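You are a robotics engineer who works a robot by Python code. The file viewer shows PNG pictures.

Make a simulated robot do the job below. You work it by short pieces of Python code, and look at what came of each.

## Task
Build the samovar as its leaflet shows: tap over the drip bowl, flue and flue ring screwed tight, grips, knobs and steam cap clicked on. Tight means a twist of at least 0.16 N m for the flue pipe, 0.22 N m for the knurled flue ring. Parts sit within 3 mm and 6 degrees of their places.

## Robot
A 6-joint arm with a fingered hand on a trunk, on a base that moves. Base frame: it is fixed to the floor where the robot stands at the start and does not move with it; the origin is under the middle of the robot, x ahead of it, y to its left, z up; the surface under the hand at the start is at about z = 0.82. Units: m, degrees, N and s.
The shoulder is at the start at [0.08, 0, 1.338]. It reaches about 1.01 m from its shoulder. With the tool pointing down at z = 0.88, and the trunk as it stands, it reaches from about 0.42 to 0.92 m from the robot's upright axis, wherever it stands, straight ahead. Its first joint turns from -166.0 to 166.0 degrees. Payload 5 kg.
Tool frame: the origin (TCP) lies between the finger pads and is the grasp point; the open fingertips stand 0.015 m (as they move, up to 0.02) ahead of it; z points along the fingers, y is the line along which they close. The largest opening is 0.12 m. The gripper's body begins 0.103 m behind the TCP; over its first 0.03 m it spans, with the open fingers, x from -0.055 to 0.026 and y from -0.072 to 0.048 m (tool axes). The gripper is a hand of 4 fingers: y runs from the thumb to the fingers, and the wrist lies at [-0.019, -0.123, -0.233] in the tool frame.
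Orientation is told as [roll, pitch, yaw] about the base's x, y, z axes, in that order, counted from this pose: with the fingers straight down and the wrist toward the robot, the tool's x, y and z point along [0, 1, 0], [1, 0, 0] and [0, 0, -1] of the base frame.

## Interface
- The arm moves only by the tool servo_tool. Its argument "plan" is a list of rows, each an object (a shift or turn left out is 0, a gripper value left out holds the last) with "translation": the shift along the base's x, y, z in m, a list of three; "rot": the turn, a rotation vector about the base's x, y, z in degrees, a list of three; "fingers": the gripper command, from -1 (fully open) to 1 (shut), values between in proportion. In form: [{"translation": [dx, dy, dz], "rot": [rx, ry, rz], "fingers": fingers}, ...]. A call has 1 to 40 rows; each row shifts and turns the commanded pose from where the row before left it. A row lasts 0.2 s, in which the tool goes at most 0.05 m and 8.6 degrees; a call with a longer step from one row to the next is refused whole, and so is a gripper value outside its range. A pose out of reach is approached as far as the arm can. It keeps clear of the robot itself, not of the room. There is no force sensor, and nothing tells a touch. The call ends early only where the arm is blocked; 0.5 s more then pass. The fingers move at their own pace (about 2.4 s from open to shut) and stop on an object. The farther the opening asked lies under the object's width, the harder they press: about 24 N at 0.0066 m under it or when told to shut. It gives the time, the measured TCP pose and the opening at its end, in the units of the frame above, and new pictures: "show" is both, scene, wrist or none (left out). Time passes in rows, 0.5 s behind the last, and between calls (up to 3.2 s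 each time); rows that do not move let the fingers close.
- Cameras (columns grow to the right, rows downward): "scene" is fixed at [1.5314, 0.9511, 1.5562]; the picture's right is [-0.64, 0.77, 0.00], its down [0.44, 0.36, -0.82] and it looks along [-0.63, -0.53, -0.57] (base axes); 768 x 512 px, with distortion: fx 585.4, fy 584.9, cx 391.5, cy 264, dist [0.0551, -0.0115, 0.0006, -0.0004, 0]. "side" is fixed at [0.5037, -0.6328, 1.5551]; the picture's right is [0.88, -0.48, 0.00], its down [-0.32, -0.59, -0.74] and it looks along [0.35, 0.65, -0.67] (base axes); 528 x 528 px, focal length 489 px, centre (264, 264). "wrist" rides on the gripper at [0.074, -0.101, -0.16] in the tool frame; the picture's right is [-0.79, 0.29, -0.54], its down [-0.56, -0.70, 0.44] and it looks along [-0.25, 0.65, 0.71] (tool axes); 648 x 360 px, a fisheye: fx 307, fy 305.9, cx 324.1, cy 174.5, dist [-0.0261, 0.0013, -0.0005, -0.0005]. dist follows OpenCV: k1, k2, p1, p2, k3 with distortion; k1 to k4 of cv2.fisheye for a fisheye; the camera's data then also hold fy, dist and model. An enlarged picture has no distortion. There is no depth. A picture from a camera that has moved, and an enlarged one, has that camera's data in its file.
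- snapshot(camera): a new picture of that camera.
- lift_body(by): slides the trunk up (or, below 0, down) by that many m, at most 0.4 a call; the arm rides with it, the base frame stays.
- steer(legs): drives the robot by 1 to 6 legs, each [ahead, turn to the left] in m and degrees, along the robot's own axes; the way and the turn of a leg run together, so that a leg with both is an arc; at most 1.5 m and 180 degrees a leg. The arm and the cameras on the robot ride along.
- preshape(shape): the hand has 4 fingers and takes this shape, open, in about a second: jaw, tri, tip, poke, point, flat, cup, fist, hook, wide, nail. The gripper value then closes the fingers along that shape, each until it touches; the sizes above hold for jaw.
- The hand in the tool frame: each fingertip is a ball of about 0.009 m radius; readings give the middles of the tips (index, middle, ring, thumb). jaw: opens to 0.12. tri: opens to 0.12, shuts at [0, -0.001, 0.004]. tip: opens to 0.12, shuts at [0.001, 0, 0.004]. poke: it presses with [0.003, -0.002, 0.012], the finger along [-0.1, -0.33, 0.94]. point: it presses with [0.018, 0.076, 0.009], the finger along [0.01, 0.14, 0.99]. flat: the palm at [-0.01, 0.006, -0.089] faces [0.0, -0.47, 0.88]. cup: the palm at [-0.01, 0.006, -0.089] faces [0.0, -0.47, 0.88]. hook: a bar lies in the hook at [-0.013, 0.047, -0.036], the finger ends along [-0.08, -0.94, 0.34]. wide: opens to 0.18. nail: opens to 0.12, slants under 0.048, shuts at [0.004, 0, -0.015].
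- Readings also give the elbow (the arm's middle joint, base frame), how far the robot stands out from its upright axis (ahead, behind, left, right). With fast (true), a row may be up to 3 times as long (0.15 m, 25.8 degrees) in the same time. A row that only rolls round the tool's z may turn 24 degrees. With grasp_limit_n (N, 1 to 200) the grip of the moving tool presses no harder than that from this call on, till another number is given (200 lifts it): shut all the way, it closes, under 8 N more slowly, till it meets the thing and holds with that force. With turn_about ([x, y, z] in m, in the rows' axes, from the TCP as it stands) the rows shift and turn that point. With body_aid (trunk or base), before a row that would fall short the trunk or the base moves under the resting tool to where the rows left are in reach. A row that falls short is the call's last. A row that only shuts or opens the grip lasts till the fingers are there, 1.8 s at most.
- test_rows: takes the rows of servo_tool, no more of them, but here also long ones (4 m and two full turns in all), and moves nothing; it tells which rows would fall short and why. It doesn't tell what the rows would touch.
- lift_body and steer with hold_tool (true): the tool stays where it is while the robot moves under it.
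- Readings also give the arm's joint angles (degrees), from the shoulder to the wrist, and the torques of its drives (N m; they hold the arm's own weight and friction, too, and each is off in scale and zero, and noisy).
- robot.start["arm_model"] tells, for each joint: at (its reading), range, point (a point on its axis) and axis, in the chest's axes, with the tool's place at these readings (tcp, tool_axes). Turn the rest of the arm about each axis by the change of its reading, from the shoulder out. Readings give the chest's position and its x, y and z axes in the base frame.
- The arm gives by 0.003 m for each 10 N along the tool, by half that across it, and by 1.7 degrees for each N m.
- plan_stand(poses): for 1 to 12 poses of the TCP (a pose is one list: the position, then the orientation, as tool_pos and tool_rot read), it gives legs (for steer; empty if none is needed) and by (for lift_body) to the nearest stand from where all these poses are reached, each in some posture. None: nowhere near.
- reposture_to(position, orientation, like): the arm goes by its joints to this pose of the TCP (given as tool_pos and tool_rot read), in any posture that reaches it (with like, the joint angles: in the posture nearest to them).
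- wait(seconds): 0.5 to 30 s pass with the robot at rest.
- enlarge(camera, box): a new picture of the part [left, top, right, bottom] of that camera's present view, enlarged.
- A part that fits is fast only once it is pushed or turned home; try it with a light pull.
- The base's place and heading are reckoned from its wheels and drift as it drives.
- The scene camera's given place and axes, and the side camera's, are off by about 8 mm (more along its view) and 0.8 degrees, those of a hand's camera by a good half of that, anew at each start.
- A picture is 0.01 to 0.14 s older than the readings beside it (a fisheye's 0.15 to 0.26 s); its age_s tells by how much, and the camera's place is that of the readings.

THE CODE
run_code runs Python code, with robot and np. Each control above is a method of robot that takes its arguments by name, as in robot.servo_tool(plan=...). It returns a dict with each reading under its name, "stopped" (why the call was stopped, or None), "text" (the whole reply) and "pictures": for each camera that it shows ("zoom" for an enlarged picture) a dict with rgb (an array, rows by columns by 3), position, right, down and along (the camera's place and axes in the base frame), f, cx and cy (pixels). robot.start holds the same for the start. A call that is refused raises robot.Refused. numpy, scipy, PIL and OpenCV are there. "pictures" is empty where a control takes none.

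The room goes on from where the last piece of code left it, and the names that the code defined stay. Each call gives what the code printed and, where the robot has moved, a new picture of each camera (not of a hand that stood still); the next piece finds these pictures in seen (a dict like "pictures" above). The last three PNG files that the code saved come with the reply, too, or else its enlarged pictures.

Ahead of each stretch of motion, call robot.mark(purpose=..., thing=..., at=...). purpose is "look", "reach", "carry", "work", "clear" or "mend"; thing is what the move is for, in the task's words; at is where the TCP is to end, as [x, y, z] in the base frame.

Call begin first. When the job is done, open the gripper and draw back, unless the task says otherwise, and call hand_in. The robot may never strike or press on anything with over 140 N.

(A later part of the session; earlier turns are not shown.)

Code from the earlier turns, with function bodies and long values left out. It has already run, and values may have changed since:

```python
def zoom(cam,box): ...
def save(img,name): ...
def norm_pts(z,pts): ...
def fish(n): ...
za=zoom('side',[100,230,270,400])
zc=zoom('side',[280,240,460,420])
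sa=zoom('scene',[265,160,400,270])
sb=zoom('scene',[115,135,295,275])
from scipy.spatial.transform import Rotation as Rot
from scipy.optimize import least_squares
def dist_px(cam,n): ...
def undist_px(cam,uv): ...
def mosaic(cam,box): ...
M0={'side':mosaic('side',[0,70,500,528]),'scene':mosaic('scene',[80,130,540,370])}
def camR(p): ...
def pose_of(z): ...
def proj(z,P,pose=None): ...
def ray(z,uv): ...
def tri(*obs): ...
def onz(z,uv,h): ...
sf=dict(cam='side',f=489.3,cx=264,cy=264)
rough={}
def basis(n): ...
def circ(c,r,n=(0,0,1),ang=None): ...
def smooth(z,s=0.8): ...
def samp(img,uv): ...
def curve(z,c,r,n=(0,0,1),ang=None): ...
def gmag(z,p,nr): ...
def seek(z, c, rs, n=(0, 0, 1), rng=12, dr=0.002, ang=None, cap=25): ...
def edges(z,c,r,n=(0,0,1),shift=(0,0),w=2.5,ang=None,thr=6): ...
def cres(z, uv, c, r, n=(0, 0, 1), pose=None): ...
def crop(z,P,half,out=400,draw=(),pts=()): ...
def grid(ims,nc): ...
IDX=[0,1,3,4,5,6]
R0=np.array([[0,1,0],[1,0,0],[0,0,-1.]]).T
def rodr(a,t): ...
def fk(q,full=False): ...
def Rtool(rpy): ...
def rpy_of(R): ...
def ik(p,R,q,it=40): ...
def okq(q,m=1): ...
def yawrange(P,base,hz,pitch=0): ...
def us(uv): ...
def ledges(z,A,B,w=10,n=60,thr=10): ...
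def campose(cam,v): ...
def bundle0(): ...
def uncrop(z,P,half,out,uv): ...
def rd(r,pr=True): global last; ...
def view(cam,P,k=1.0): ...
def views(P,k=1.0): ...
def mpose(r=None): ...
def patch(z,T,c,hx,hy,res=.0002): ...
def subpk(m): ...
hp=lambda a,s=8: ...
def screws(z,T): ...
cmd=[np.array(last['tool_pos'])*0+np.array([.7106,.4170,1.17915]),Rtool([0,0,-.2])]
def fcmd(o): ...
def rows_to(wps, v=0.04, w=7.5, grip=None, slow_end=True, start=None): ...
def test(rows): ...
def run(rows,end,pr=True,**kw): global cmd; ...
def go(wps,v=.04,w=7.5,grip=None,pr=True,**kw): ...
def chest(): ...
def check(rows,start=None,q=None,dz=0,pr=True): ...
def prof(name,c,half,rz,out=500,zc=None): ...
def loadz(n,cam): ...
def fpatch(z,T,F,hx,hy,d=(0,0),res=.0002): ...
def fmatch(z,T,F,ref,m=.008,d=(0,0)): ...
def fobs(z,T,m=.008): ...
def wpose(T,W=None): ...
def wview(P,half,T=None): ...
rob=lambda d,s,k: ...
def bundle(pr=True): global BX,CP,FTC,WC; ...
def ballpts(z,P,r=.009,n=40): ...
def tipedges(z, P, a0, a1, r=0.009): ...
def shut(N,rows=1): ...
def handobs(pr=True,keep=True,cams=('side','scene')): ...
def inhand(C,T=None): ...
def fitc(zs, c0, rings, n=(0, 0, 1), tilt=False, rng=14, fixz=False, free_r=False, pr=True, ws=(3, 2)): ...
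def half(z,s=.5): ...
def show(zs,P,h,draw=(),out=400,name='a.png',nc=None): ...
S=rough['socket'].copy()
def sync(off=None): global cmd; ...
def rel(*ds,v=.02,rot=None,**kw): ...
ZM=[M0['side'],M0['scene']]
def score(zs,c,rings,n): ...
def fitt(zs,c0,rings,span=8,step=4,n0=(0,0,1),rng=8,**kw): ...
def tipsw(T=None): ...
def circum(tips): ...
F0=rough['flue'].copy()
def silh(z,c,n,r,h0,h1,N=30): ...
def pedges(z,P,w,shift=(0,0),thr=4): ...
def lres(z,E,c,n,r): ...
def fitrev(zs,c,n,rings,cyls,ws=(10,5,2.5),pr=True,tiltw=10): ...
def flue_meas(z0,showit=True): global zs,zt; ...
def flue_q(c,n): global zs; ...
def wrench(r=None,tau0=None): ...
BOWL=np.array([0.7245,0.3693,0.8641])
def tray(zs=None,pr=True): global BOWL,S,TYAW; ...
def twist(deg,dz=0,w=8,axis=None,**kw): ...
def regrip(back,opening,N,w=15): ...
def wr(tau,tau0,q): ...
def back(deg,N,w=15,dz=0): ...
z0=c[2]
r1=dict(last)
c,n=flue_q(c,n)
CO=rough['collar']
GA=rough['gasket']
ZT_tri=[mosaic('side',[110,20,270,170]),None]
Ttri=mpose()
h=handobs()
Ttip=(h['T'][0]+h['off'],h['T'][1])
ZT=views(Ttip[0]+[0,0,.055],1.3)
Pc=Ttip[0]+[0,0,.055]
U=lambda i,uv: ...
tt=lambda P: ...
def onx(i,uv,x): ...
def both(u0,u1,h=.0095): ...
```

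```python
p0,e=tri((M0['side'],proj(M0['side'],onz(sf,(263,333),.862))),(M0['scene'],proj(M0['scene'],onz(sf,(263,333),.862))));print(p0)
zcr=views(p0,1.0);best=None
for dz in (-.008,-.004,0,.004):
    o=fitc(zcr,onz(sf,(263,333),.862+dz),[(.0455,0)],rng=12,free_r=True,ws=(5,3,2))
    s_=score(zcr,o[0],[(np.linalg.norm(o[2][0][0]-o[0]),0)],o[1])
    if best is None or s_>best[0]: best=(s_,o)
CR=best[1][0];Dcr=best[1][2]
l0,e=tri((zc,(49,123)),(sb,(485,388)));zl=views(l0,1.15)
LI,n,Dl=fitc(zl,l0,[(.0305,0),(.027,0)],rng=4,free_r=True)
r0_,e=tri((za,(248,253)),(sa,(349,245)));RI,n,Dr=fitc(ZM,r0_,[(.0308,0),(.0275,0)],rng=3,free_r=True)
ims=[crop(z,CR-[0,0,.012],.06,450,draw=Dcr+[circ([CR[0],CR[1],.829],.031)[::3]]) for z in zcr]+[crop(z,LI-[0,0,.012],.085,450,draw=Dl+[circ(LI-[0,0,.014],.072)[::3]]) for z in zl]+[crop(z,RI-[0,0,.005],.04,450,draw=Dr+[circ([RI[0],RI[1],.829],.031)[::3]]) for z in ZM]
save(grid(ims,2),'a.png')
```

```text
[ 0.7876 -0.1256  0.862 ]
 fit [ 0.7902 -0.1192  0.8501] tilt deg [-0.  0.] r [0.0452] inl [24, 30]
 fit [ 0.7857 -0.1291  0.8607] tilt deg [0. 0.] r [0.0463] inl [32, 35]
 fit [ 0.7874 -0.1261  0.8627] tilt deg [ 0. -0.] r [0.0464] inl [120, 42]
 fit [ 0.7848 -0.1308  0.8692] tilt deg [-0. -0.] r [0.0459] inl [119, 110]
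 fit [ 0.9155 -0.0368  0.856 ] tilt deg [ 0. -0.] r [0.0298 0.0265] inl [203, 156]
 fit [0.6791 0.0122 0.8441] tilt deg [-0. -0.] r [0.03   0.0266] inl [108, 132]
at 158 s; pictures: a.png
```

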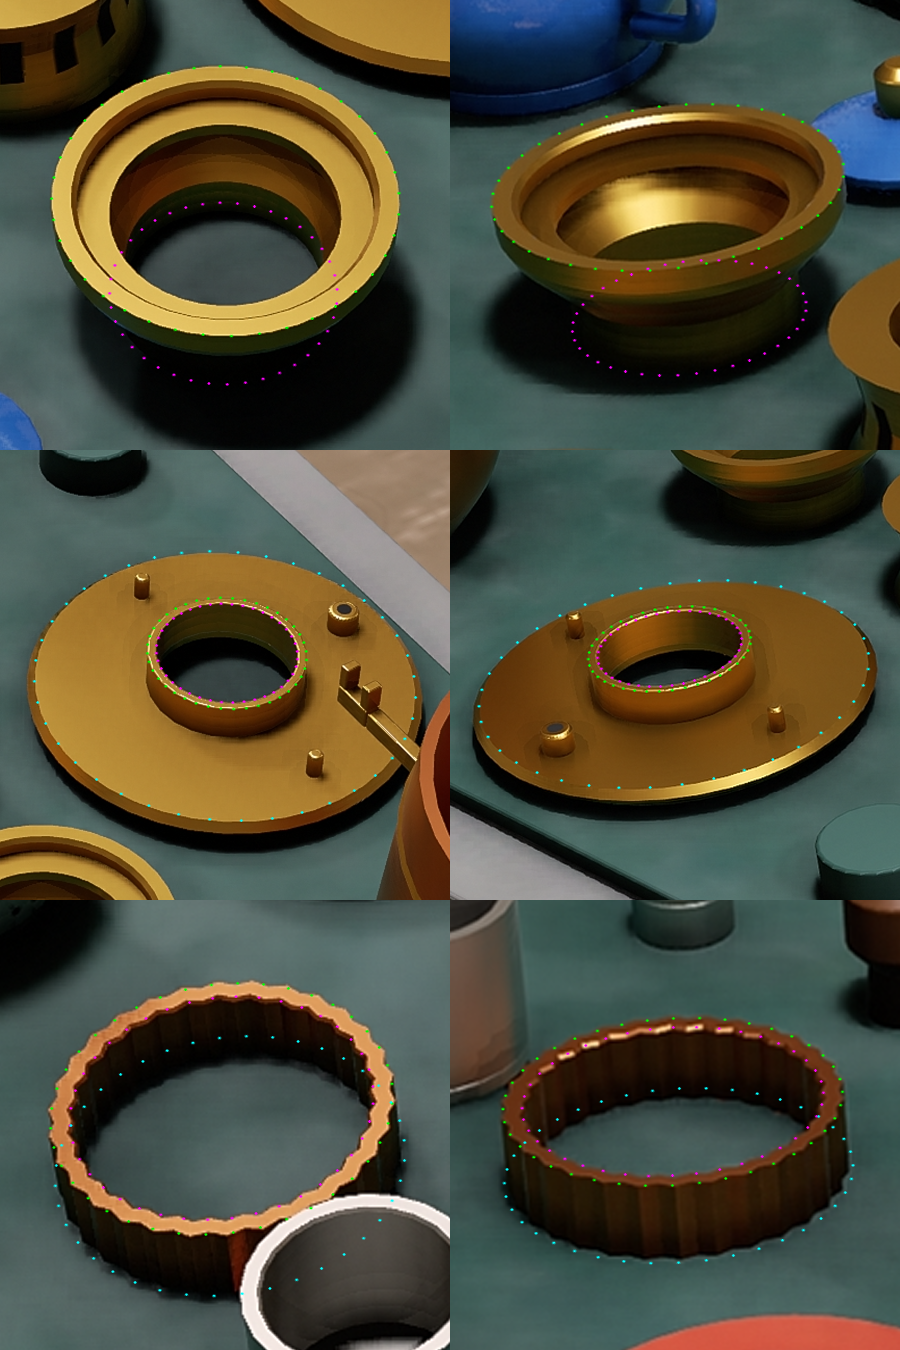

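```python
MAT=.830
def caps(a,b,ra,rb=None,step=.005):
    a=np.array(a,float);b=np.array(b,float);rb=ra if rb is None else rb;n=max(2,int(np.linalg.norm(b-a)/step)+1);t=np.linspace(0,1,n)[:,None]
    return np.c_[a+t*(b-a),ra+t*(rb-ra)]
def chain(base,tip,L,phi,sgn):
    base=np.array(base);tip=np.array(tip,float);d=tip+L[2]*np.array([0,sgn*np.sin(phi),-np.cos(phi)]);d[0]=tip[0]+(base[0]-tip[0])*.22
    v=d-base;D=min(np.linalg.norm(v),L[0]+L[1]-1e-4);u=v/np.linalg.norm(v);a=(L[0]**2-L[1]**2+D*D)/(2*D);h=np.sqrt(max(L[0]**2-a*a,0));m=np.cross(u,[1,0,0]);m/=np.linalg.norm(m)
    if m[1]*sgn<0: m=-m
    return base,base+u*a+m*h,d,tip
def hand(shape,o,yf=None,yt=None):
    y=o/2+.009;yf=y if yf is None else yf;yt=y if yt is None else yt;H={}
    def fin(name,j): H[name]=np.vstack([caps(j[0],j[1],.0115),caps(j[1],j[2],.0105),caps(j[2],j[3]+(j[2]-j[3])*.45,.0098,.009)]);H[name+'T']=np.array([np.r_[j[3],.009]])
    wide=shape=='wide';zt=.0045 if not wide else min(.0045,-.018+(.099-y)*.65)
    ph=np.radians(np.interp(yf,[.01,.025,.045,.068,.1],[50,40,15,-12,-35]))
    xs={'tip':[0],'nail':[0],'tri':[.011,-.011],'jaw':[.008,-.014,-.036],'wide':[.008,-.014,-.036]}[shape]
    B=[(.013,.039,-.097),(-.012,.044,-.096),(-.040,.038,-.097)]
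    cur={1:[B[1],(-.0115,.0375,-.036),(-.0115,.004,-.037),(-.012,-.0035,-.053)],2:[B[2],(-.036,.027,-.039),(-.034,-.005,-.047),(-.031,-.009,-.066)]}
    for k,nm in enumerate(('idx','mid','ring')):
        fin(nm,chain(B[k],(xs[k],yf,zt-(.005 if k==2 else 0)),(.057,.029,.02),ph,1) if k<len(xs) else [np.array(p) for p in cur[k]])
    j=chain((.005,-.041,-.112),(0,-yt,zt-.001),(.053,.040,.025),np.radians(np.interp(yt,[.012,.03,.07,.1],[28,18,-14,-30])),-1)
    H['th']=np.vstack([caps(j[0],j[1],.018,.014),caps(j[1],j[2],.012,.011),caps(j[2],j[3]+(j[2]-j[3])*.4,.010,.009)]);H['thT']=np.array([np.r_[j[3],.009]])
    H['palm']=np.vstack([caps((x,.027,-.106),(x,-.055,-.14),.019,.02,.008) for x in (-.04,-.023,-.007,.009)])
    H['wrist']=np.vstack([caps((-.019,-.065,-.157),(-.019,-.123,-.233),.042,.058,.015),caps((-.0,-.08,-.185),(.077,-.108,-.168),.008,.008,.01),[[.077,-.108,-.168,.023]]])
    return H
def sd2(P,poly):
    poly=np.array(poly,float);a=poly;b=np.roll(poly,-1,0);e=b-a;w=P[:,None]-a[None];t=np.clip((w*e).sum(-1)/np.maximum((e*e).sum(-1),1e-12),0,1)
    d=np.linalg.norm(w-t[...,None]*e,axis=-1);d[:,(a[:,0]==0)&(b[:,0]==0)]=9;d=d.min(1)
    cr=((a[None,:,1]>P[:,None,1])!=(b[None,:,1]>P[:,None,1]))&(P[:,None,0]<a[None,:,0]+(P[:,None,1]-a[None,:,1])*e[None,:,0]/np.where(e[:,1]==0,1e-9,e[:,1])[None])
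    return np.where(cr.sum(1)%2==1,-d,d)
PROF=dict(collar=[(.042,0),(.035,.021),(.042,.039)],gasket=[(.039,0),(.039,.008)],crown=[(.03,0),(.03,.013),(.046,.032),(.046,.039)],lid=[(.067,0),(.067,.008),(.075,.008),(.075,.013),(.03,.013),(.03,.026)],
 ring=[(.0305,0),(.0305,.014)],strainer=[(.02,0),(.025,.037),(.03,.037),(.03,.045)],knob=[(.007,0),(.007,.011),(.0105,.013),(.0105,.025),(.007,.029)],cap=[(.009,0),(.009,.014),(.004,.02)],
 key=[(.011,0),(.011,.03),(.012,.045),(.002,.058)],tlid=[(.029,0),(.029,.011),(.007,.016),(.007,.028)],teapot=[(.04,0),(.05,.03),(.045,.055),(.03,.068),(.03,.073)],
 body=[(.04,0),(.065,.025),(.079,.065),(.08,.085),(.072,.149)],flue=[(.03,0),(.03,.012),(.026,.02),(.026,.244)],foot=[(.062,0),(.055,.015),(.044,.021),(.044,.031)],bowl=[(.022,0),(.037,.018),(.04,.029)],peg=[(.022,0),(.022,.015)])
def P3(c,z=MAT): return np.array([c[0],c[1],z])
KN=[tri((za,(143,285)),(sa,(425,165)))[0],tri((za,(110,230)),(sa,(501,191)))[0]];CAP=tri((za,(181,356)),(sa,(350,151)))[0];KEY=tri((za,(210,380)),(sa,(272,66)))[0];TL=tri((za,(371,420)),(sa,(127,135)))[0]
ENV={'collar':('collar',P3(CO)),'gasket':('gasket',P3(GA)),'crown':('crown',P3(CR)),'lid':('lid',P3(LI)),'ring':('ring',P3(RI)),'strainer':('strainer',P3(rough['strainer'])),'knobA':('knob',P3(KN[0])),'knobB':('knob',P3(KN[1])),
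 'cap':('cap',P3(CAP)),'key':('key',P3(KEY)),'tlid':('tlid',P3(TL)),'teapot':('teapot',P3(rough['teapot'])),'body':('body',P3(rough['body'])),'flue':('flue',P3(S,.8662)),'foot':('foot',P3(S,.835)),'bowl':('bowl',P3(BOWL,.835)),'peg':('peg',P3(F0))}
B0=rough['body'];XS={'forks':np.vstack([caps(B0+[sx*.03,sy*.07,-.03],B0+[sx*.03,sy*.115,-.025],.009) for sx in(1,-1) for sy in(1,-1)]),'leaflet':np.vstack([caps((.634,.545,.83),(.783,.541,1.086),.004,step=.01),caps((.783,.541,1.086),(.783,.8,1.086),.004,step=.01)])}
def clear(H,p,R,env=None,xs=None,skip=(),floor=MAT,top=4):
    env=ENV if env is None else env;xs=XS if xs is None else xs;names=np.concatenate([[k]*len(v) for k,v in H.items()]);A=np.vstack(list(H.values()));W=A[:,:3]@R.T+p;r=A[:,3];out=[]
    isT=np.array([s.endswith('T') for s in names])
    for k,(pf,c) in env.items():
        if np.hypot(*(c-p)[:2])>.36: continue
        pr_=PROF[pf];poly=[(0,pr_[0][1])]+list(pr_)+[(0,pr_[-1][1])];d=sd2(np.c_[np.hypot(*(W-c)[:,:2].T),W[:,2]-c[2]],poly)-r
        if k in skip: d[isT]=9
        out.append((round(d.min()*1e3,1),k,str(names[d.argmin()])))
    for k,B in xs.items():
        d=(np.linalg.norm(W[:,None]-B[None,:,:3],axis=-1)-B[None,:,3]).min(1)-r
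        if k in skip: d[isT]=9
        out.append((round(d.min()*1e3,1),k,str(names[d.argmin()])))
    d=W[:,2]-r-floor;out.append((round(d.min()*1e3,1),'floor',str(names[d.argmin()])))
    return [(float(a),b,c) for a,b,c in sorted(out)[:top]]
def Rg(yaw,roll,pitch=0): return Rot.from_euler('xyz',[roll,pitch,0],degrees=True).as_matrix().__rmatmul__(Rot.from_euler('z',yaw,degrees=True).as_matrix())@R0
def tcp_for(P,R,loc=(0,0,.004)): return np.array(P)-R@np.array(loc)
for shape in ('tip','tri'):
  for roll in (40,50,60):
    R=Rg(-45,roll);e={'flue':ENV['flue'],'foot':ENV['foot'],'collar':('collar',P3(S,.8662))}
    print(shape,roll,'on flue',clear(hand(shape,.07),tcp_for(P3(S,.8662+.021),R),R,e,{},skip=('collar',),top=3))
for yaw in (-75,-60,-45,-30,0,30,60):
    R=Rg(yaw,50);print(yaw,clear(hand('tip',.098),tcp_for(P3(CO,MAT+.021),R),R))
```

```text
tip 40 on flue [(-4.9, 'collar', 'mid'), (-1.1, 'flue', 'mid'), (11.8, 'foot', 'idxT')]
tip 50 on flue [(-11.1, 'collar', 'mid'), (2.5, 'flue', 'mid'), (11.9, 'foot', 'idxT')]
tip 60 on flue [(-8.3, 'collar', 'mid'), (5.0, 'flue', 'mid'), (9.4, 'foot', 'ring')]
tri 40 on flue [(-3.4, 'collar', 'th'), (4.8, 'foot', 'midT'), (5.8, 'flue', 'midT')]
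tri 50 on flue [(-3.3, 'collar', 'idx'), (3.5, 'foot', 'midT'), (5.5, 'flue', 'midT')]
tri 60 on flue [(-3.2, 'collar', 'idx'), (2.4, 'foot', 'midT'), (5.3, 'flue', 'midT')]
-75 [(-11.1, 'collar', 'mid'), (3.2, 'crown', 'idx'), (9.6, 'floor', 'ring'), (13.7, 'gasket', 'thT')]
-60 [(-11.1, 'collar', 'mid'), (2.9, 'crown', 'idx'), (9.6, 'floor', 'ring'), (15.8, 'gasket', 'thT')]
-45 [(-11.1, 'collar', 'mid'), (-0.2, 'crown', 'ring'), (9.6, 'floor', 'ring'), (15.9, 'lid', 'idxT')]
-30 [(-13.9, 'crown', 'ring'), (-11.1, 'collar', 'mid'), (6.5, 'lid', 'idxT'), (9.5, 'ring', 'thT')]
0 [(-11.1, 'collar', 'mid'), (-10.8, 'crown', 'ring'), (3.5, 'lid', 'idxT'), (8.4, 'ring', 'thT')]
30 [(-11.1, 'collar', 'mid'), (1.0, 'crown', 'ringT'), (3.7, 'lid', 'ring'), (9.6, 'floor', 'ring')]
60 [(-53.7, 'body', 'wrist'), (-32.1, 'forks', 'wrist'), (-11.1, 'collar', 'mid'), (-2.2, 'lid', 'ring')]
at 158 s; pictures: none, as the robot has not moved
```

```python
def parts(H,p,R,env,xs={},floor=MAT):
    o={}
    for k,v in H.items():
        for d,nm,_ in clear({k:v},p,R,env,xs,floor=floor,top=9): o[(nm,k)]=d
    return o
def evalg(shape,pf,r,hz,roll,pitch,lat):
    R=Rg(0,roll,pitch);c=np.array([0,0,0.]);y=np.sqrt((r+.0075)**2-lat**2)
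    p=tcp_for(c+[0,-lat,hz],R);e={'obj':(pf,c),'flue':('pipe',c-[0,0,.05])}
    return parts(hand(shape,2*y-.018),p,R,e,floor=0.)
PROF['pipe']=[(.026,0),(.026,.4)]
for shape,pf,cases in (('tip','gasket',[(.039,.009)]),('tip','collar',[(.0405,.035),(.039,.031)]),('tri','collar',[(.036,.021),(.037,.025)])):
  for r,hz in cases:
    res=[]
    for roll in (35,40,45,50,55,60):
      for lat in (0,.004,.008):
        o=evalg(shape,pf,r,hz,roll,0,lat);act=('idx','idxT','th','thT')+(('mid','midT') if shape=='tri' else ())
        rest={k:v for k,v in o.items() if not (k[0]=='obj' and k[1] in act) and not (k[0]=='floor' and k[1] in act and pf=='gasket')}
        kk=sorted(rest,key=rest.get)[:3];res.append((rest[kk[0]],roll,lat,[(k,rest[k]) for k in kk],[o['obj',a] for a in act]))
    print(shape,pf,hz)
    for lat in (0,.004,.008):
        x=max(q for q in res if q[2]==lat);print('  ',x[1:])
```

```text
tip gasket 0.009
   (45, 0, [(('flue', 'mid'), 0.8), (('floor', 'ring'), 2.4), (('obj', 'mid'), 11.1)], [3.5, -1.5, 3.4, -1.4])
   (40, 0.004, [(('flue', 'mid'), 2.9), (('floor', 'ring'), 7.3), (('flue', 'idxT'), 11.5)], [4.0, -1.5, 4.2, -1.3])
   (40, 0.008, [(('flue', 'mid'), 6.8), (('floor', 'ring'), 7.3), (('flue', 'idxT'), 11.4)], [4.3, -1.5, 4.6, -1.3])
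tip collar 0.035
   (50, 0, [(('flue', 'mid'), 2.5), (('obj', 'mid'), 2.8), (('obj', 'ring'), 7.0)], [-0.6, -1.8, -1.1, -2.1])
   (45, 0.004, [(('flue', 'mid'), 4.8), (('obj', 'mid'), 6.2), (('obj', 'ring'), 10.9)], [-0.1, -1.9, -0.4, -2.1])
   (40, 0.008, [(('flue', 'mid'), 6.8), (('obj', 'mid'), 9.5), (('flue', 'idxT'), 12.9)], [0.3, -1.9, 0.2, -2.0])
tip collar 0.031
   (45, 0, [(('flue', 'mid'), 0.8), (('obj', 'mid'), 2.0), (('obj', 'ring'), 6.5)], [-2.1, -1.8, -3.1, -2.0])
   (40, 0.004, [(('flue', 'mid'), 2.9), (('obj', 'mid'), 5.3), (('obj', 'ring'), 10.3)], [-1.8, -1.8, -2.7, -2.0])
   (40, 0.008, [(('obj', 'mid'), 5.5), (('flue', 'mid'), 6.8), (('flue', 'idxT'), 11.4)], [-1.4, -1.8, -2.1, -2.0])
tri collar 0.021
   (40, 0, [(('floor', 'midT'), 4.5), (('obj', 'ring'), 5.7), (('flue', 'thT'), 8.5)], [-3.7, -2.7, -3.7, -1.2, 3.1, -2.6])
   (35, 0.004, [(('floor', 'midT'), 5.3), (('obj', 'ring'), 8.0), (('flue', 'thT'), 8.5)], [-3.7, -3.1, -3.4, -1.2, 4.2, -1.5])
   (35, 0.008, [(('floor', 'midT'), 5.3), (('flue', 'idxT'), 7.8), (('flue', 'thT'), 8.6)], [-3.8, -3.9, -2.4, -1.2, 5.3, -0.8])
tri collar 0.025
   (50, 0, [(('floor', 'midT'), 7.3), (('obj', 'ring'), 9.3), (('flue', 'thT'), 9.5)], [-4.1, -4.0, -2.9, -1.7, 3.6, -1.0])
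   (35, 0.004, [(('obj', 'ring'), 8.7), (('floor', 'midT'), 9.3), (('flue', 'thT'), 9.5)], [-4.1, -3.6, -3.6, -1.7, 3.5, 0.7])
   (35, 0.008, [(('flue', 'idxT'), 8.8), (('floor', 'midT'), 9.3), (('flue', 'thT'), 9.6)], [-4.4, -4.4, -2.8, -1.7, 4.5, 1.4])
at 158 s; pictures: none, as the robot has not moved
```

```python
def ikw(p,R,q=None,dz=0):
    c,Rc=chest();return ik(Rc.T@(np.array(p)-c-[0,0,dz]),Rc.T@R,last['joint angles'] if q is None else q,80)
def gpose(c,hz,yaw,roll,lat,pitch=0):
    R=Rg(yaw,roll,pitch);xh=np.array([-np.sin(np.radians(yaw)),np.cos(np.radians(yaw)),0]);return tcp_for(np.array(c)+[0,0,hz]-xh*lat,R),R
for yaw in (-70,-60,-52,-45,-38):
    p,R=gpose(P3(CO),.035,yaw,48,.002);print(yaw,clear(hand('tip',.096),p,R,top=5),ikw(p,R)[0][IDX].round())
    for z in (1.12,.8662):
        p,R=gpose(P3(S,z),.035,yaw,48,.002);q,e=ikw(p,R);print('     ',q[IDX].round(),round(e,4),clear(hand('tip',.075),p,R,{k:ENV[k] for k in('flue','foot','bowl')},top=3))
```

```text
-70 [(4.2, 'collar', 'mid'), (8.0, 'crown', 'idx'), (24.6, 'gasket', 'thT'), (25.5, 'floor', 'ring'), (27.9, 'ring', 'ring')] [ -7.  -5. 103. -35. -51. 104.]
      [-44.  41.  87. -53. -95. 110.] 0.0 [(40.0, 'flue', 'idxT'), (153.8, 'leaflet', 'thT'), (279.7, 'foot', 'idxT')]
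      [-44.  32.  59. -56. -73. 140.] 0.0 [(3.9, 'flue', 'mid'), (26.0, 'foot', 'idxT'), (48.0, 'bowl', 'ring')]
-60 [(4.2, 'collar', 'mid'), (10.0, 'crown', 'idx'), (25.5, 'floor', 'ring'), (26.5, 'gasket', 'thT'), (34.6, 'ring', 'th')] [ -0.  -6. 104. -19. -43.  84.]
      [-42.  37.  94. -45. -90. 101.] 0.0 [(40.0, 'flue', 'idxT'), (155.0, 'leaflet', 'thT'), (279.7, 'foot', 'idxT')]
      [-42.  26.  68. -51. -65. 128.] 0.0 [(3.9, 'flue', 'mid'), (26.0, 'foot', 'idxT'), (53.2, 'bowl', 'ring')]
-52 [(4.2, 'collar', 'mid'), (13.0, 'crown', 'ring'), (25.5, 'floor', 'ring'), (29.6, 'gasket', 'thT'), (29.6, 'lid', 'idxT')] [  5.  -5. 104.  -3. -41.  65.]
      [-39.  35.  99. -38. -87.  93.] 0.0 [(40.0, 'flue', 'idxT'), (157.0, 'leaflet', 'thT'), (279.7, 'foot', 'idxT')]
      [-39.  23.  73. -46. -58. 119.] 0.0 [(3.9, 'flue', 'mid'), (26.0, 'foot', 'idxT'), (58.6, 'bowl', 'ring')]
-45 [(4.2, 'collar', 'mid'), (5.2, 'crown', 'ring'), (24.8, 'lid', 'idxT'), (25.5, 'floor', 'ring'), (25.6, 'ring', 'thT')] [  9.  -4. 103.  12. -42.  48.]
      [-36.  33. 102. -30. -84.  87.] 0.0 [(40.0, 'flue', 'idxT'), (159.6, 'leaflet', 'thT'), (279.7, 'foot', 'idxT')]
      [-36.  21.  77. -39. -53. 109.] 0.0 [(3.9, 'flue', 'mid'), (26.0, 'foot', 'idxT'), (58.3, 'bowl', 'th')]
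-38 [(-0.8, 'crown', 'ring'), (4.2, 'collar', 'mid'), (20.8, 'lid', 'idxT'), (21.4, 'ring', 'thT'), (25.5, 'floor', 'ring')] [ 13.  -3. 101.  24. -45.  33.]
      [-34.  32. 104. -23. -82.  80.] 0.0 [(40.0, 'flue', 'idxT'), (162.9, 'leaflet', 'thT'), (279.7, 'foot', 'idxT')]
      [-34.  20.  79. -31. -48.  98.] 0.0 [(3.9, 'flue', 'mid'), (26.0, 'foot', 'idxT'), (56.2, 'bowl', 'thT')]
at 158 s; pictures: none, as the robot has not moved
```

```python
def sweep(rows,H,skip=(),drop=(),start=None,top=3,extra=None):
    p,R=[a.copy() for a in (start or cmd)];env={k:v for k,v in ENV.items() if k not in drop};xs={k:v for k,v in XS.items() if k not in drop};best={}
    H=dict(H)
    if extra is not None: H['held']=extra
    for i,r in enumerate(rows):
      for _ in range(2):
        p=p+np.array(r.get('translation',[0,0,0]))/2;R=Rot.from_rotvec(np.array(r.get('rot',[0,0,0]))/2,degrees=True).as_matrix()@R
        for d,k,nm in clear(H,p,R,env,xs,skip=skip,top=5):
            if k not in best or d<best[k][0]: best[k]=(d,k,nm,i)
    print(' sweep',sorted(best.values())[:top])
G,R=gpose(P3(CO),.035,-56,48,.002)
robot.mark(purpose='reach',thing='vent collar',at=[float(x) for x in G])
rows,end=rows_to([((.80,.1,1.02),Rg(-45,25)),(G+[0,.01,.07],R),(G+[0,0,.045],R),(G+[0,0,.022],R)],grip=.098)
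check(rows);sweep(rows,hand('tip',.098));run(rows,end);h=handobs()
zs=views(G+[0,0,.02],1.2);Th=(h['T'][0]+h['off'],h['T'][1])
def handpts(H,T): A=np.vstack([v for k,v in H.items() if k not in('palm','wrist')]);return A[:,:3]@T[1].T+T[0]
show(zs,G+[0,0,.02],.085,[handpts(hand('tip',.098),Th)],550)
```

```text
11 rows; qmin [ -29.   -6.   95.  -33. -110.   42.] qmax [  2.  42. 118. -10. -45.  74.] step 12.0 err 0.0 OK
 sweep [(14.8, 'collar', 'idxT', 10), (24.3, 'crown', 'idxT', 10), (45.8, 'gasket', 'thT', 10)]
t 160.9 pos [0.7707, -0.0133, 0.8889] rot [48.3, 0.1, -56.1] open 0.0985 stop None 
 q [2.5, -5.8, 0.0, 107.5, -10.4, -44.6, 74.0] tau [-0.79, 13.73, 0.72, 9.7, -0.39, 1.38, -0.03] chest [0.1295, -0.001, 1.4061] 
 tips [[0.0006, 0.057, 0.0047], [-0.0126, -0.0037, -0.0555], [-0.0325, -0.0092, -0.0653], [0.0007, -0.0587, 0.0043]]
 meas-cmd mm [-1.9  0.7 -0.8] deg [ 0.25 -0.19 -0.1 ] 
 hand seen [('side', 0), ('side', 1)] seen-read mm [-0.3 -0.3 -0.5] seen-cmd [-2.2  0.4 -1.3]
at 161 s; pictures: scene, wrist, side, a.png
```

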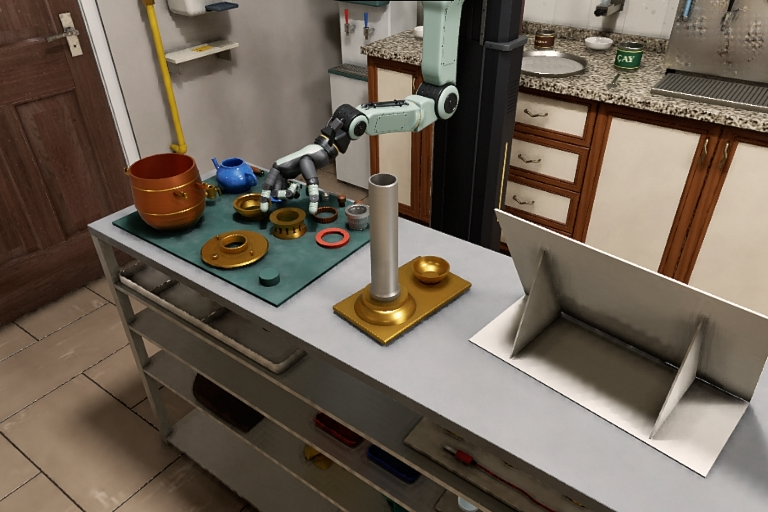

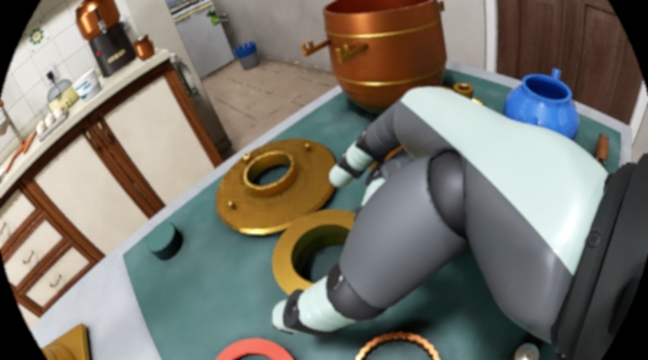

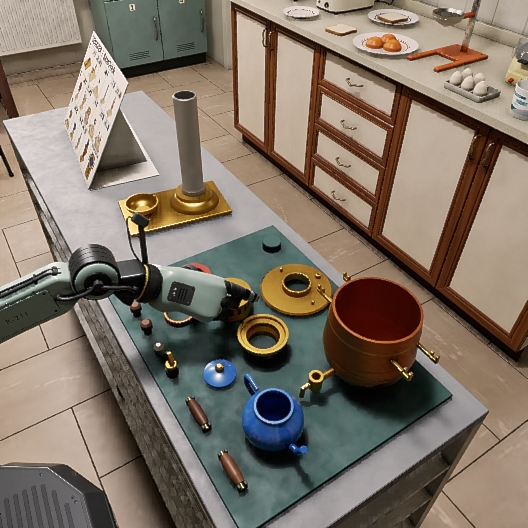

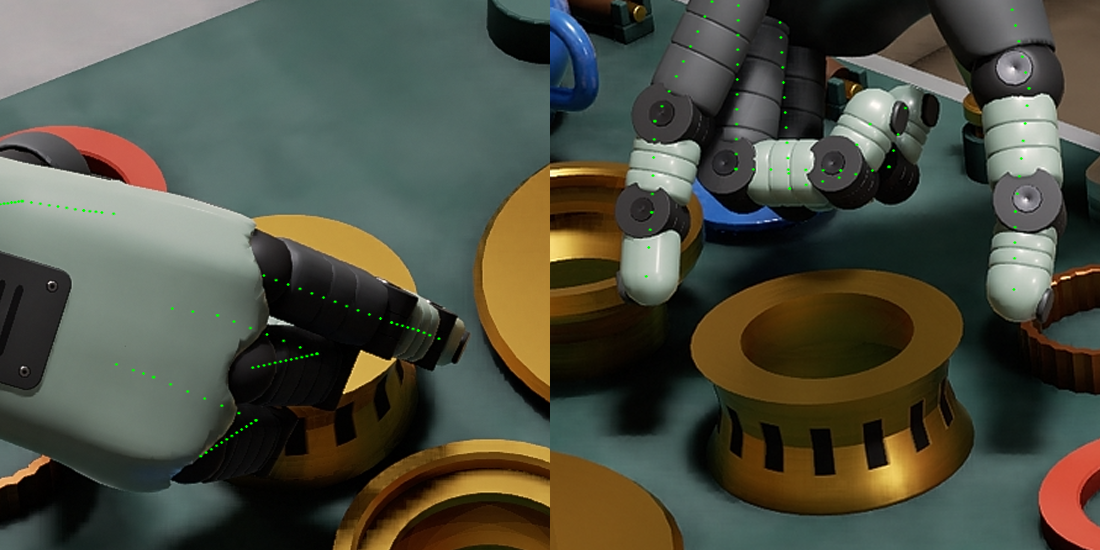

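```python
rel([.0012,-.0003,-.0212],v=.009,pr=False);shut(12)
G1=cmd[0].copy();Tg=mpose()
robot.mark(purpose='carry',thing='vent collar',at=[float(x) for x in gpose(P3(S,.8662),.035,-56,48,.002)[0]])
rel([0,0,.045],v=.02)
P=CO+[0,0,.045];zs=[view('scene',P),half(wview(P,.05)),view('side',P)]
c,n,D=fitt(zs[:1],P,[(.0419,0),(.0265,0)],span=4,fixz=True);show(zs,P,.065,D,400)
```

```text
meas-cmd mm [ 0.2 -1.2 -1. ] deg [ 0.25 -0.19 -0.1 ] 
t 163.9 pos [0.7747, -0.0158, 0.8677] rot [48.1, 0.2, -56.2] open 0.0629 stop None 
 q [2.7, -5.5, 0.0, 103.8, -11.1, -41.5, 74.7] tau [-0.11, 15.96, 0.57, 10.93, -0.33, 1.8, 0.15] chest [0.1295, -0.0011, 1.406] 
 tips [[-0.0001, 0.0401, 0.0042], [-0.0118, -0.0042, -0.0638], [-0.0315, -0.0078, -0.0727], [-0.0007, -0.0432, 0.0035]]
 meas-cmd mm [ 0.9 -1.5 -0.8] deg [ 0.22  0.03 -0.2 ] 
t 165.2 pos [0.7711, -0.0148, 0.9108] rot [48.1, 0.2, -56.2] open 0.0624 stop None 
 q [2.6, -5.2, 0.0, 111.1, -9.8, -48.9, 72.8] tau [0.46, 16.85, 0.79, 10.24, -0.23, 1.85, 0.0] chest [0.1296, -0.0011, 1.4061] 
 tips [[-0.001, 0.0397, 0.0049], [-0.0114, -0.0016, -0.07], [-0.0327, -0.0057, -0.0782], [-0.0012, -0.0434, 0.0031]]
 meas-cmd mm [-2.7 -0.5 -2.7] deg [ 0.22  0.03 -0.2 ] 
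 fit [ 0.7744 -0.0132  0.9141] tilt deg [7.58 4.57] r [0.0419 0.0265] inl [193]
at 165 s; pictures: scene, wrist, side, a.png
```

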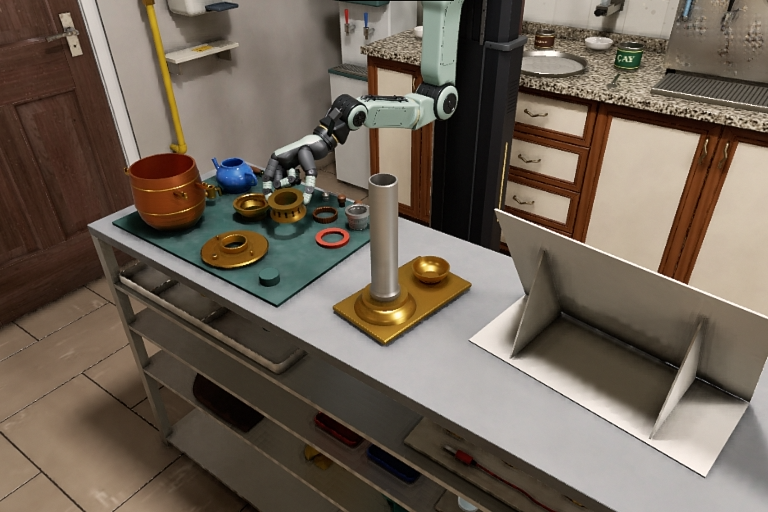

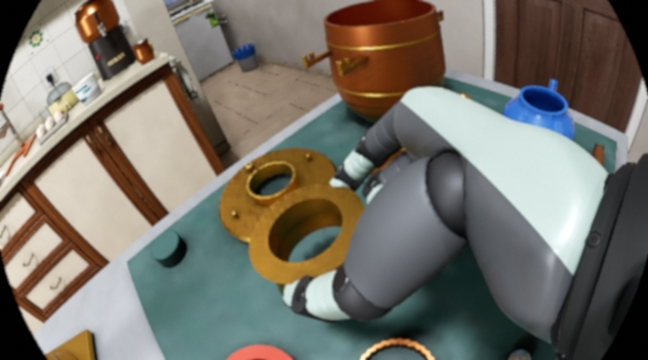

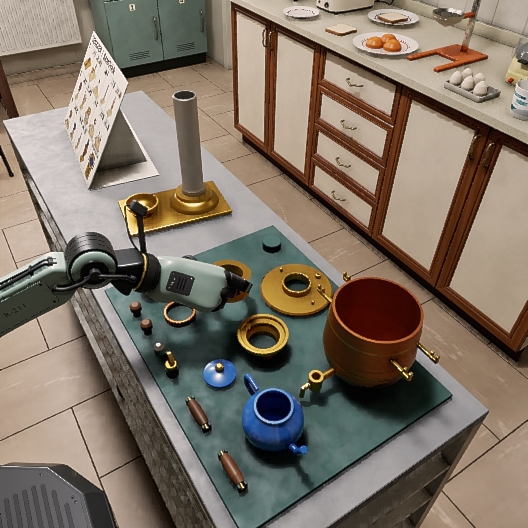

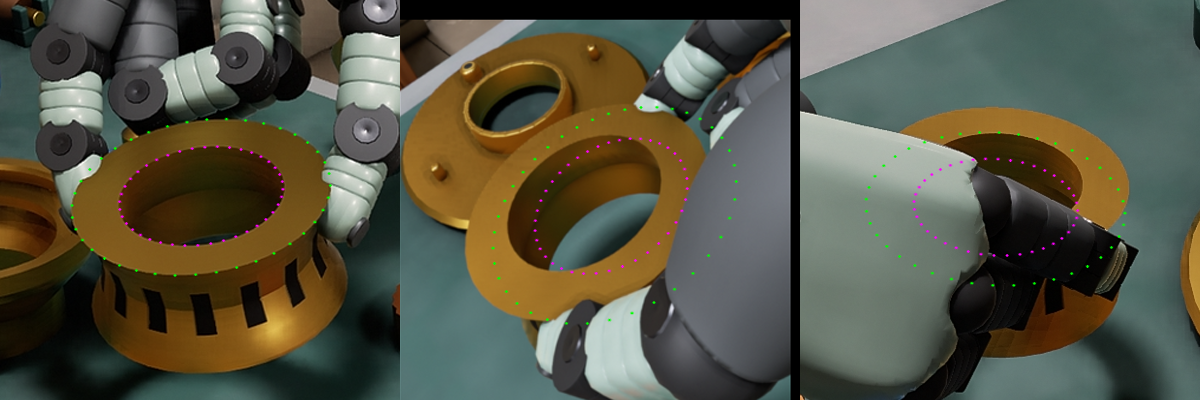

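```python
cs,ds=ray(zs[0],proj(zs[0],c));best=None
for t_ in np.arange(-.02,.005,.002):
    cc=c+ds*t_;s_=score(zs[1:],cc,[(.0419,0),(.0265,0)],n)
    if best is None or s_>best[0]: best=(s_,cc)
c,n,D=fitc(zs,best[1],[(.0419,0),(.0265,0)],n=n,tilt=True,rng=6,ws=(5,3,2))
T=mpose();tw=tipsw();print('tips',tw[[0,3]],'mid',tw[[0,3]].mean(0),'rel',(c-tw[[0,3]].mean(0))*1e3)
show(zs,c,.06,D,400)
```

```text
fit [ 0.7791 -0.007   0.9182] tilt deg [7.27 4.21] r [0.0419 0.0265] inl [211, 172, 107]
tips [[ 0.7957 -0.0461  0.9066]
 [ 0.7482  0.0221  0.908 ]] mid [ 0.7719 -0.012   0.9073] rel [ 7.1822  5.0455 10.8854]
at 165 s; pictures: a.png
```

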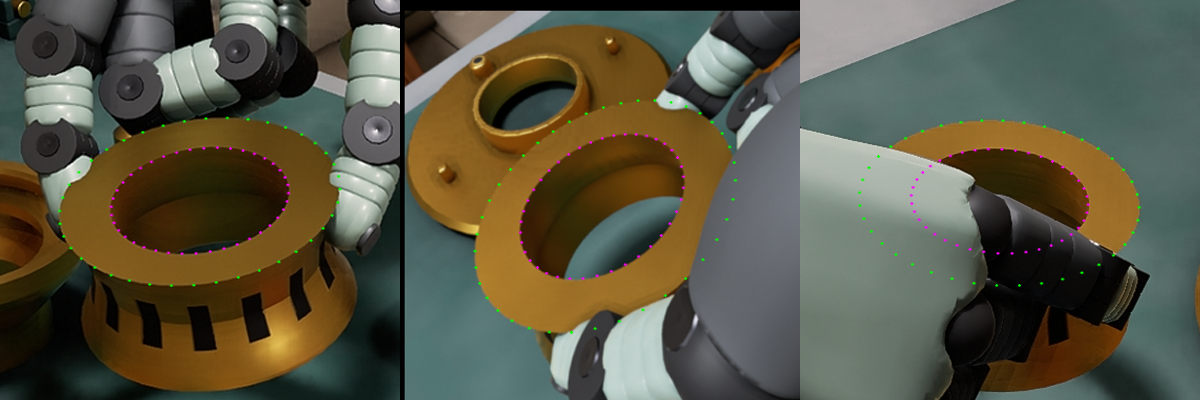

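```python
def align(n,to=(0,0,1)):
    v=np.cross(n,to);s=np.linalg.norm(v);return Rot.from_rotvec(v/max(s,1e-12)*np.arcsin(min(1,s))).as_matrix()
def place(c,n,target,yaw=0,T=None):
    # pose that takes the held part (centre c, axis n, as seen with the tool at T) level to target
    T=T or cmd;A=Rot.from_euler('z',yaw,degrees=True).as_matrix()@align(n);return np.array(target)+A@(T[0]-c),A@T[1]
def heldpts(c,n,prof,T=None):
    T=T or cmd;P=np.vstack([circ(c+n*h,r,n)[::6] for r,h in prof]);return np.c_[(P-T[0])@T[1],np.zeros(len(P))]
FTOP=P3(S,.8662+.244)
Tm=(mpose()[0],cmd[1])
H,R=place(c,n,FTOP+[0,0,.039+.010],T=Tm);print(rpy_of(R))
ex=heldpts(c,n,[(.042,0),(.042,-.039)],Tm)
rows,end=rows_to([(cmd[0]+[.005,.04,.06],R),(H+[-.03,-.13,-.01],R),(H+[-.01,-.05,.015],R),(H+[0,0,.014],R),(H+[0,0,.004],R)],v=.032)
r2,end=rows_to([(H,R)],v=.002,start=end);rows+=r2
check(rows);sweep(rows,hand('tip',.065),drop=('collar',),extra=ex);run(rows,end);h=handobs()
P=FTOP+[0,0,.049];zs=views(P-[0,0,.025]);zs.append(half(wview(P,.05)))
c,n,D=fitt(zs[:2],P,[(.0419,0),(.0265,0)],span=4,rng=14)
ft,_,D2=fitc(zs[:2],FTOP,[(.026,-.0015,'near')],rng=3,pr=False);ft,nf,D2=fitrev(zs[:2],ft,(0,0,1),[(.026,-.0015,'near')],[(.026,-.06,-.005)],ws=(3,2),tiltw=3000)
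print('bottom offset',(c-n*.039-FTOP)*1e3,'flue top',(ft-FTOP)*1e3)
show(zs,P-[0,0,.022],.065,D+D2,450)
```

```text
[ 56.406   -0.5765 -56.0424]
21 rows; qmin [-41.  -5. 100. -43. -82.  75.] qmax [  1.  31. 121. -10. -49. 104.] step 5.0 err 0.0 OK
 sweep [(18.9, 'flue', 'held', 20), (44.4, 'crown', 'held', 0), (48.5, 'lid', 'held', 0)]
t 169.6 pos [0.8483, 0.349, 1.1501] rot [56.5, -0.2, -56.2] open 0.0626 stop None 
 q [-40.3, 29.8, 0.0, 100.0, -43.1, -79.6, 103.8] tau [0.14, 32.23, 0.89, 8.95, -1.59, 1.67, 0.19] chest [0.1296, -0.0007, 1.4061] 
 tips [[-0.0014, 0.0389, 0.0054], [-0.0114, -0.0016, -0.07], [-0.0327, -0.0057, -0.0782], [-0.0011, -0.0432, 0.0031]]
 meas-cmd mm [ 0.5  0.1 -0.2] deg [ 0.36  0.13 -0.16] 
 hand seen [('side', 0), ('side', 1)] seen-read mm [-1.  -0.3 -1.5] seen-cmd [-0.6 -0.3 -1.7]
 fit [0.8552 0.3557 1.1567] tilt deg [1.71 1.13] r [0.0419 0.0265] inl [53, 207]
 fit [0.8553 0.3565 1.1097] tilt deg [-0.  0.] inliers 126 / 210
bottom offset [-0.7368 -1.2403  7.5469] flue top [ 0.4845  0.3559 -0.5452]
at 170 s; pictures: scene, wrist, side, a.png
```

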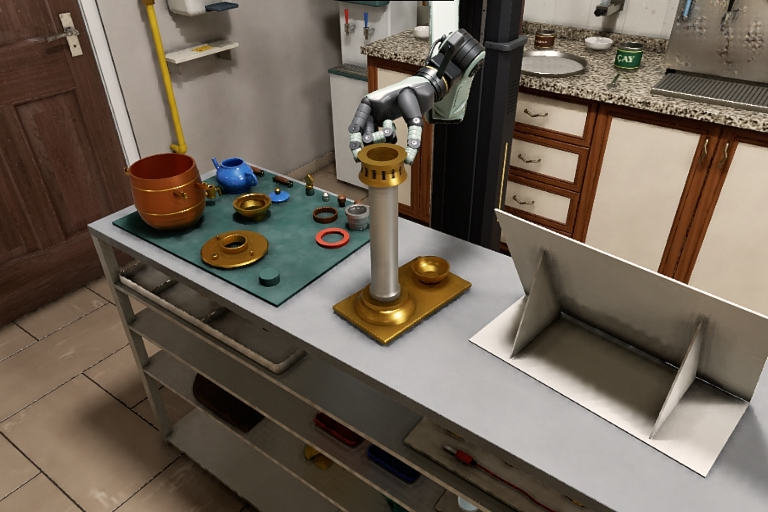

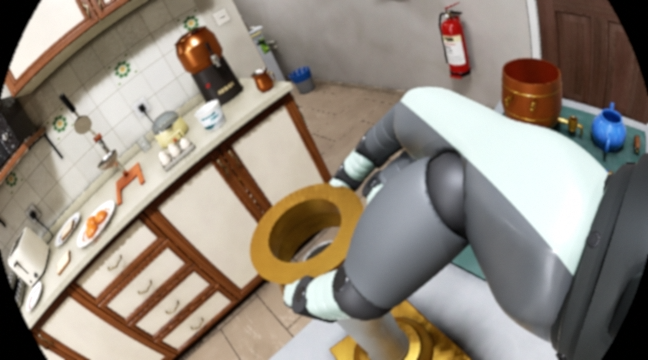

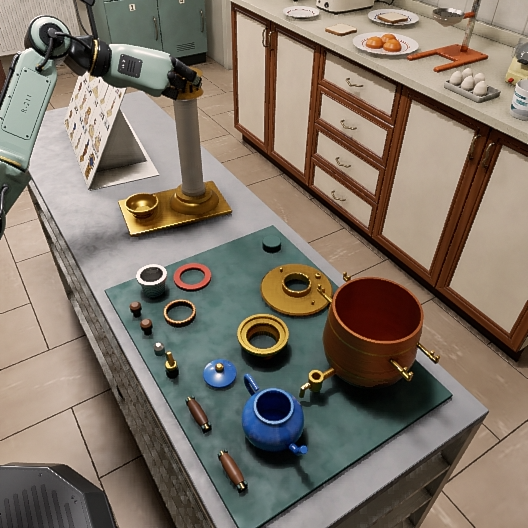

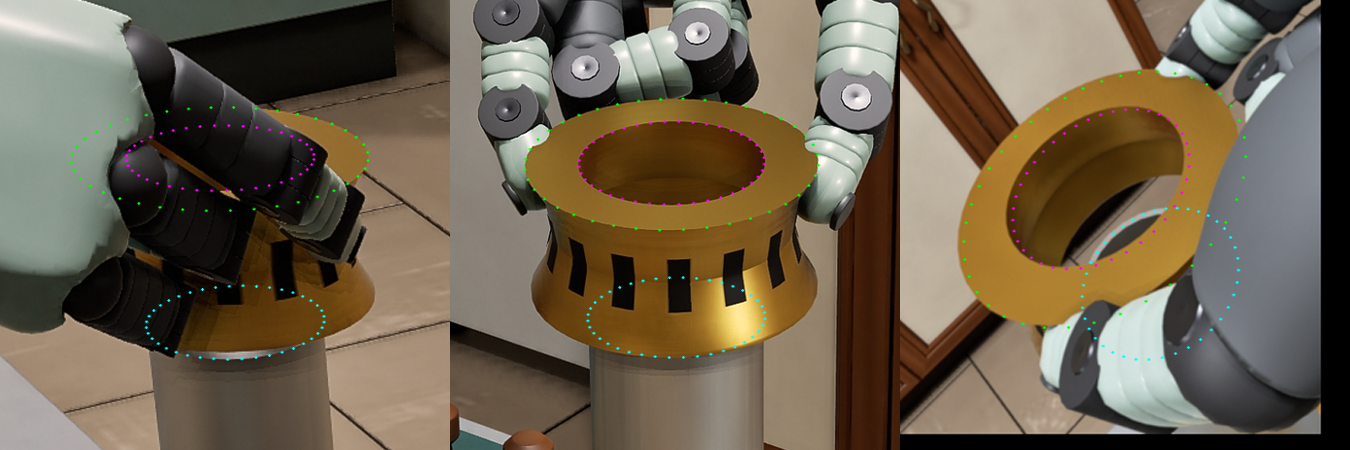

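```python
FT_=P3(ft,FTOP[2])
H,R=place(c,n,FT_+[0,0,.039+.002])
go([(H,R),(H+[0,0,-.046],R)],v=.007)
P=FT_+[0,0,-.005];zs=views(P-[0,0,.015])
c,n,D=fitt(zs,P,[(.0419,0),(.042,-.039,'near')],span=4,rng=10);print((c-FT_)*1e3)
show(zs,P-[0,0,.01],.07,D,450)
```

```text
t 171.7 pos [0.8478, 0.3488, 1.0974] rot [58.5, -0.6, -56.0] open 0.0626 stop None 
 q [-40.6, 25.2, 0.0, 96.7, -45.4, -72.6, 110.8] tau [-0.58, 31.1, 0.76, 9.06, -1.8, 1.45, 0.13] chest [0.1297, -0.0009, 1.4061] 
 tips [[-0.0014, 0.0389, 0.0054], [-0.0114, -0.0016, -0.07], [-0.0327, -0.0057, -0.0782], [-0.0011, -0.0432, 0.0031]]
 meas-cmd mm [-0.3 -1.1 -1. ] deg [ 0.02 -0.04  0.06] 
 fit [0.8532 0.3559 1.1051] tilt deg [0.1  0.37] r [0.0419 0.042 ] inl [59, 117]
[-2.0646 -0.6741 -5.1102]
at 172 s; pictures: scene, wrist, side, a.png
```

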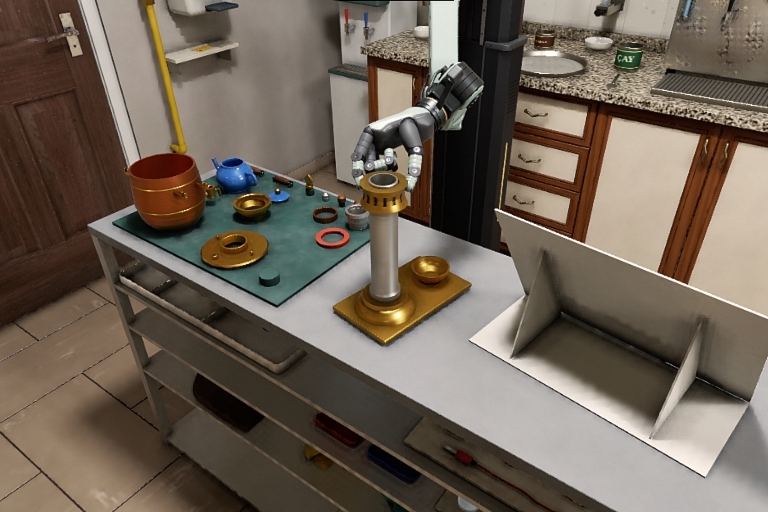

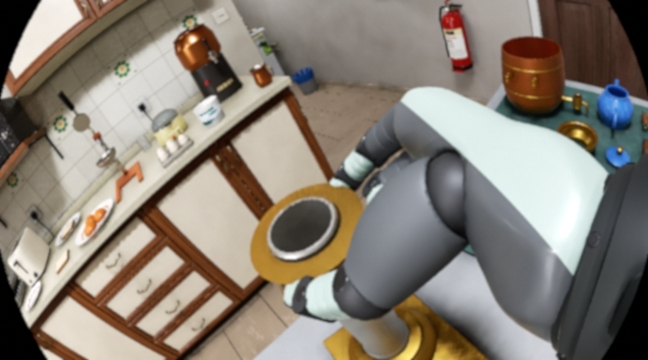

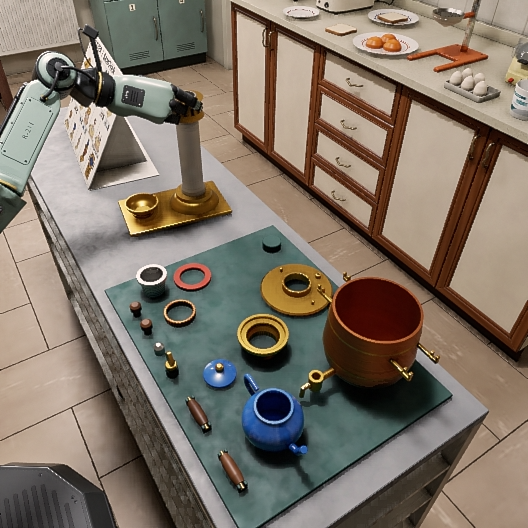

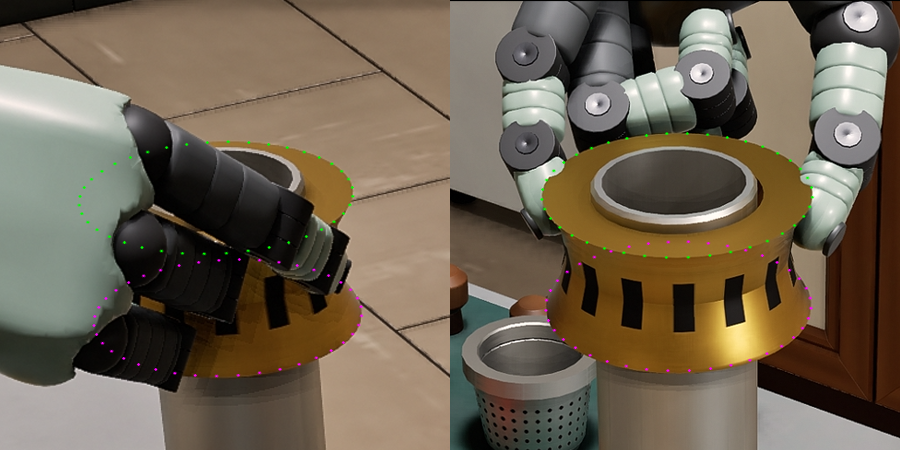

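```python
p0=cmd[0].copy();rows,end=rows_to([(p0+[.001,.0002,-.02],None),(p0+[.001,.0001,-.185],None)],v=.02)
r2,end=rows_to([(p0+[.001,.0001,-.198],None)],v=.005,start=end);rows+=r2
check(rows);sweep(rows,hand('tip',.065),drop=('collar',),top=4);run(rows,end)
P=P3(S,.8662+.04);zs=views(P-[0,0,.015])
c,n,D=fitt(zs,P,[(.0419,0,'near'),(.042,-.039,'near')],span=4,rng=10);print((c-S)*1e3,c[2]-.039)
show(zs,P-[0,0,.01],.07,D,450)
```

```text
15 rows; qmin [-41.  20.  70. -58. -72. 112.] qmax [-41.  25.  95. -46. -53. 138.] step 3.0 err 0.0 OK
 sweep [(4.9, 'flue', 'thT', 2), (22.0, 'foot', 'ring', 14), (47.2, 'bowl', 'ring', 14), (48.9, 'floor', 'ring', 14)]
t 175.0 pos [0.8489, 0.3489, 0.8984] rot [58.5, -0.6, -56.0] open 0.0625 stop None 
 q [-40.4, 20.6, 0.0, 69.8, -58.5, -52.6, 138.5] tau [-0.06, 28.76, 0.93, 10.41, -1.96, 0.78, 0.03] chest [0.1296, -0.0009, 1.4061] 
 tips [[-0.0014, 0.0389, 0.0054], [-0.0114, -0.0016, -0.07], [-0.0327, -0.0057, -0.0782], [-0.0018, -0.0435, 0.0028]]
 meas-cmd mm [-0.2 -1.1 -2. ] deg [ 0.02 -0.04  0.06] 
 fit [0.8561 0.3558 0.906 ] tilt deg [-0.91  0.13] r [0.0419 0.042 ] inl [37, 86]
[ 1.2548 -0.3528 27.9566] 0.867010240802981
at 175 s; pictures: scene, wrist, side, a.png
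```

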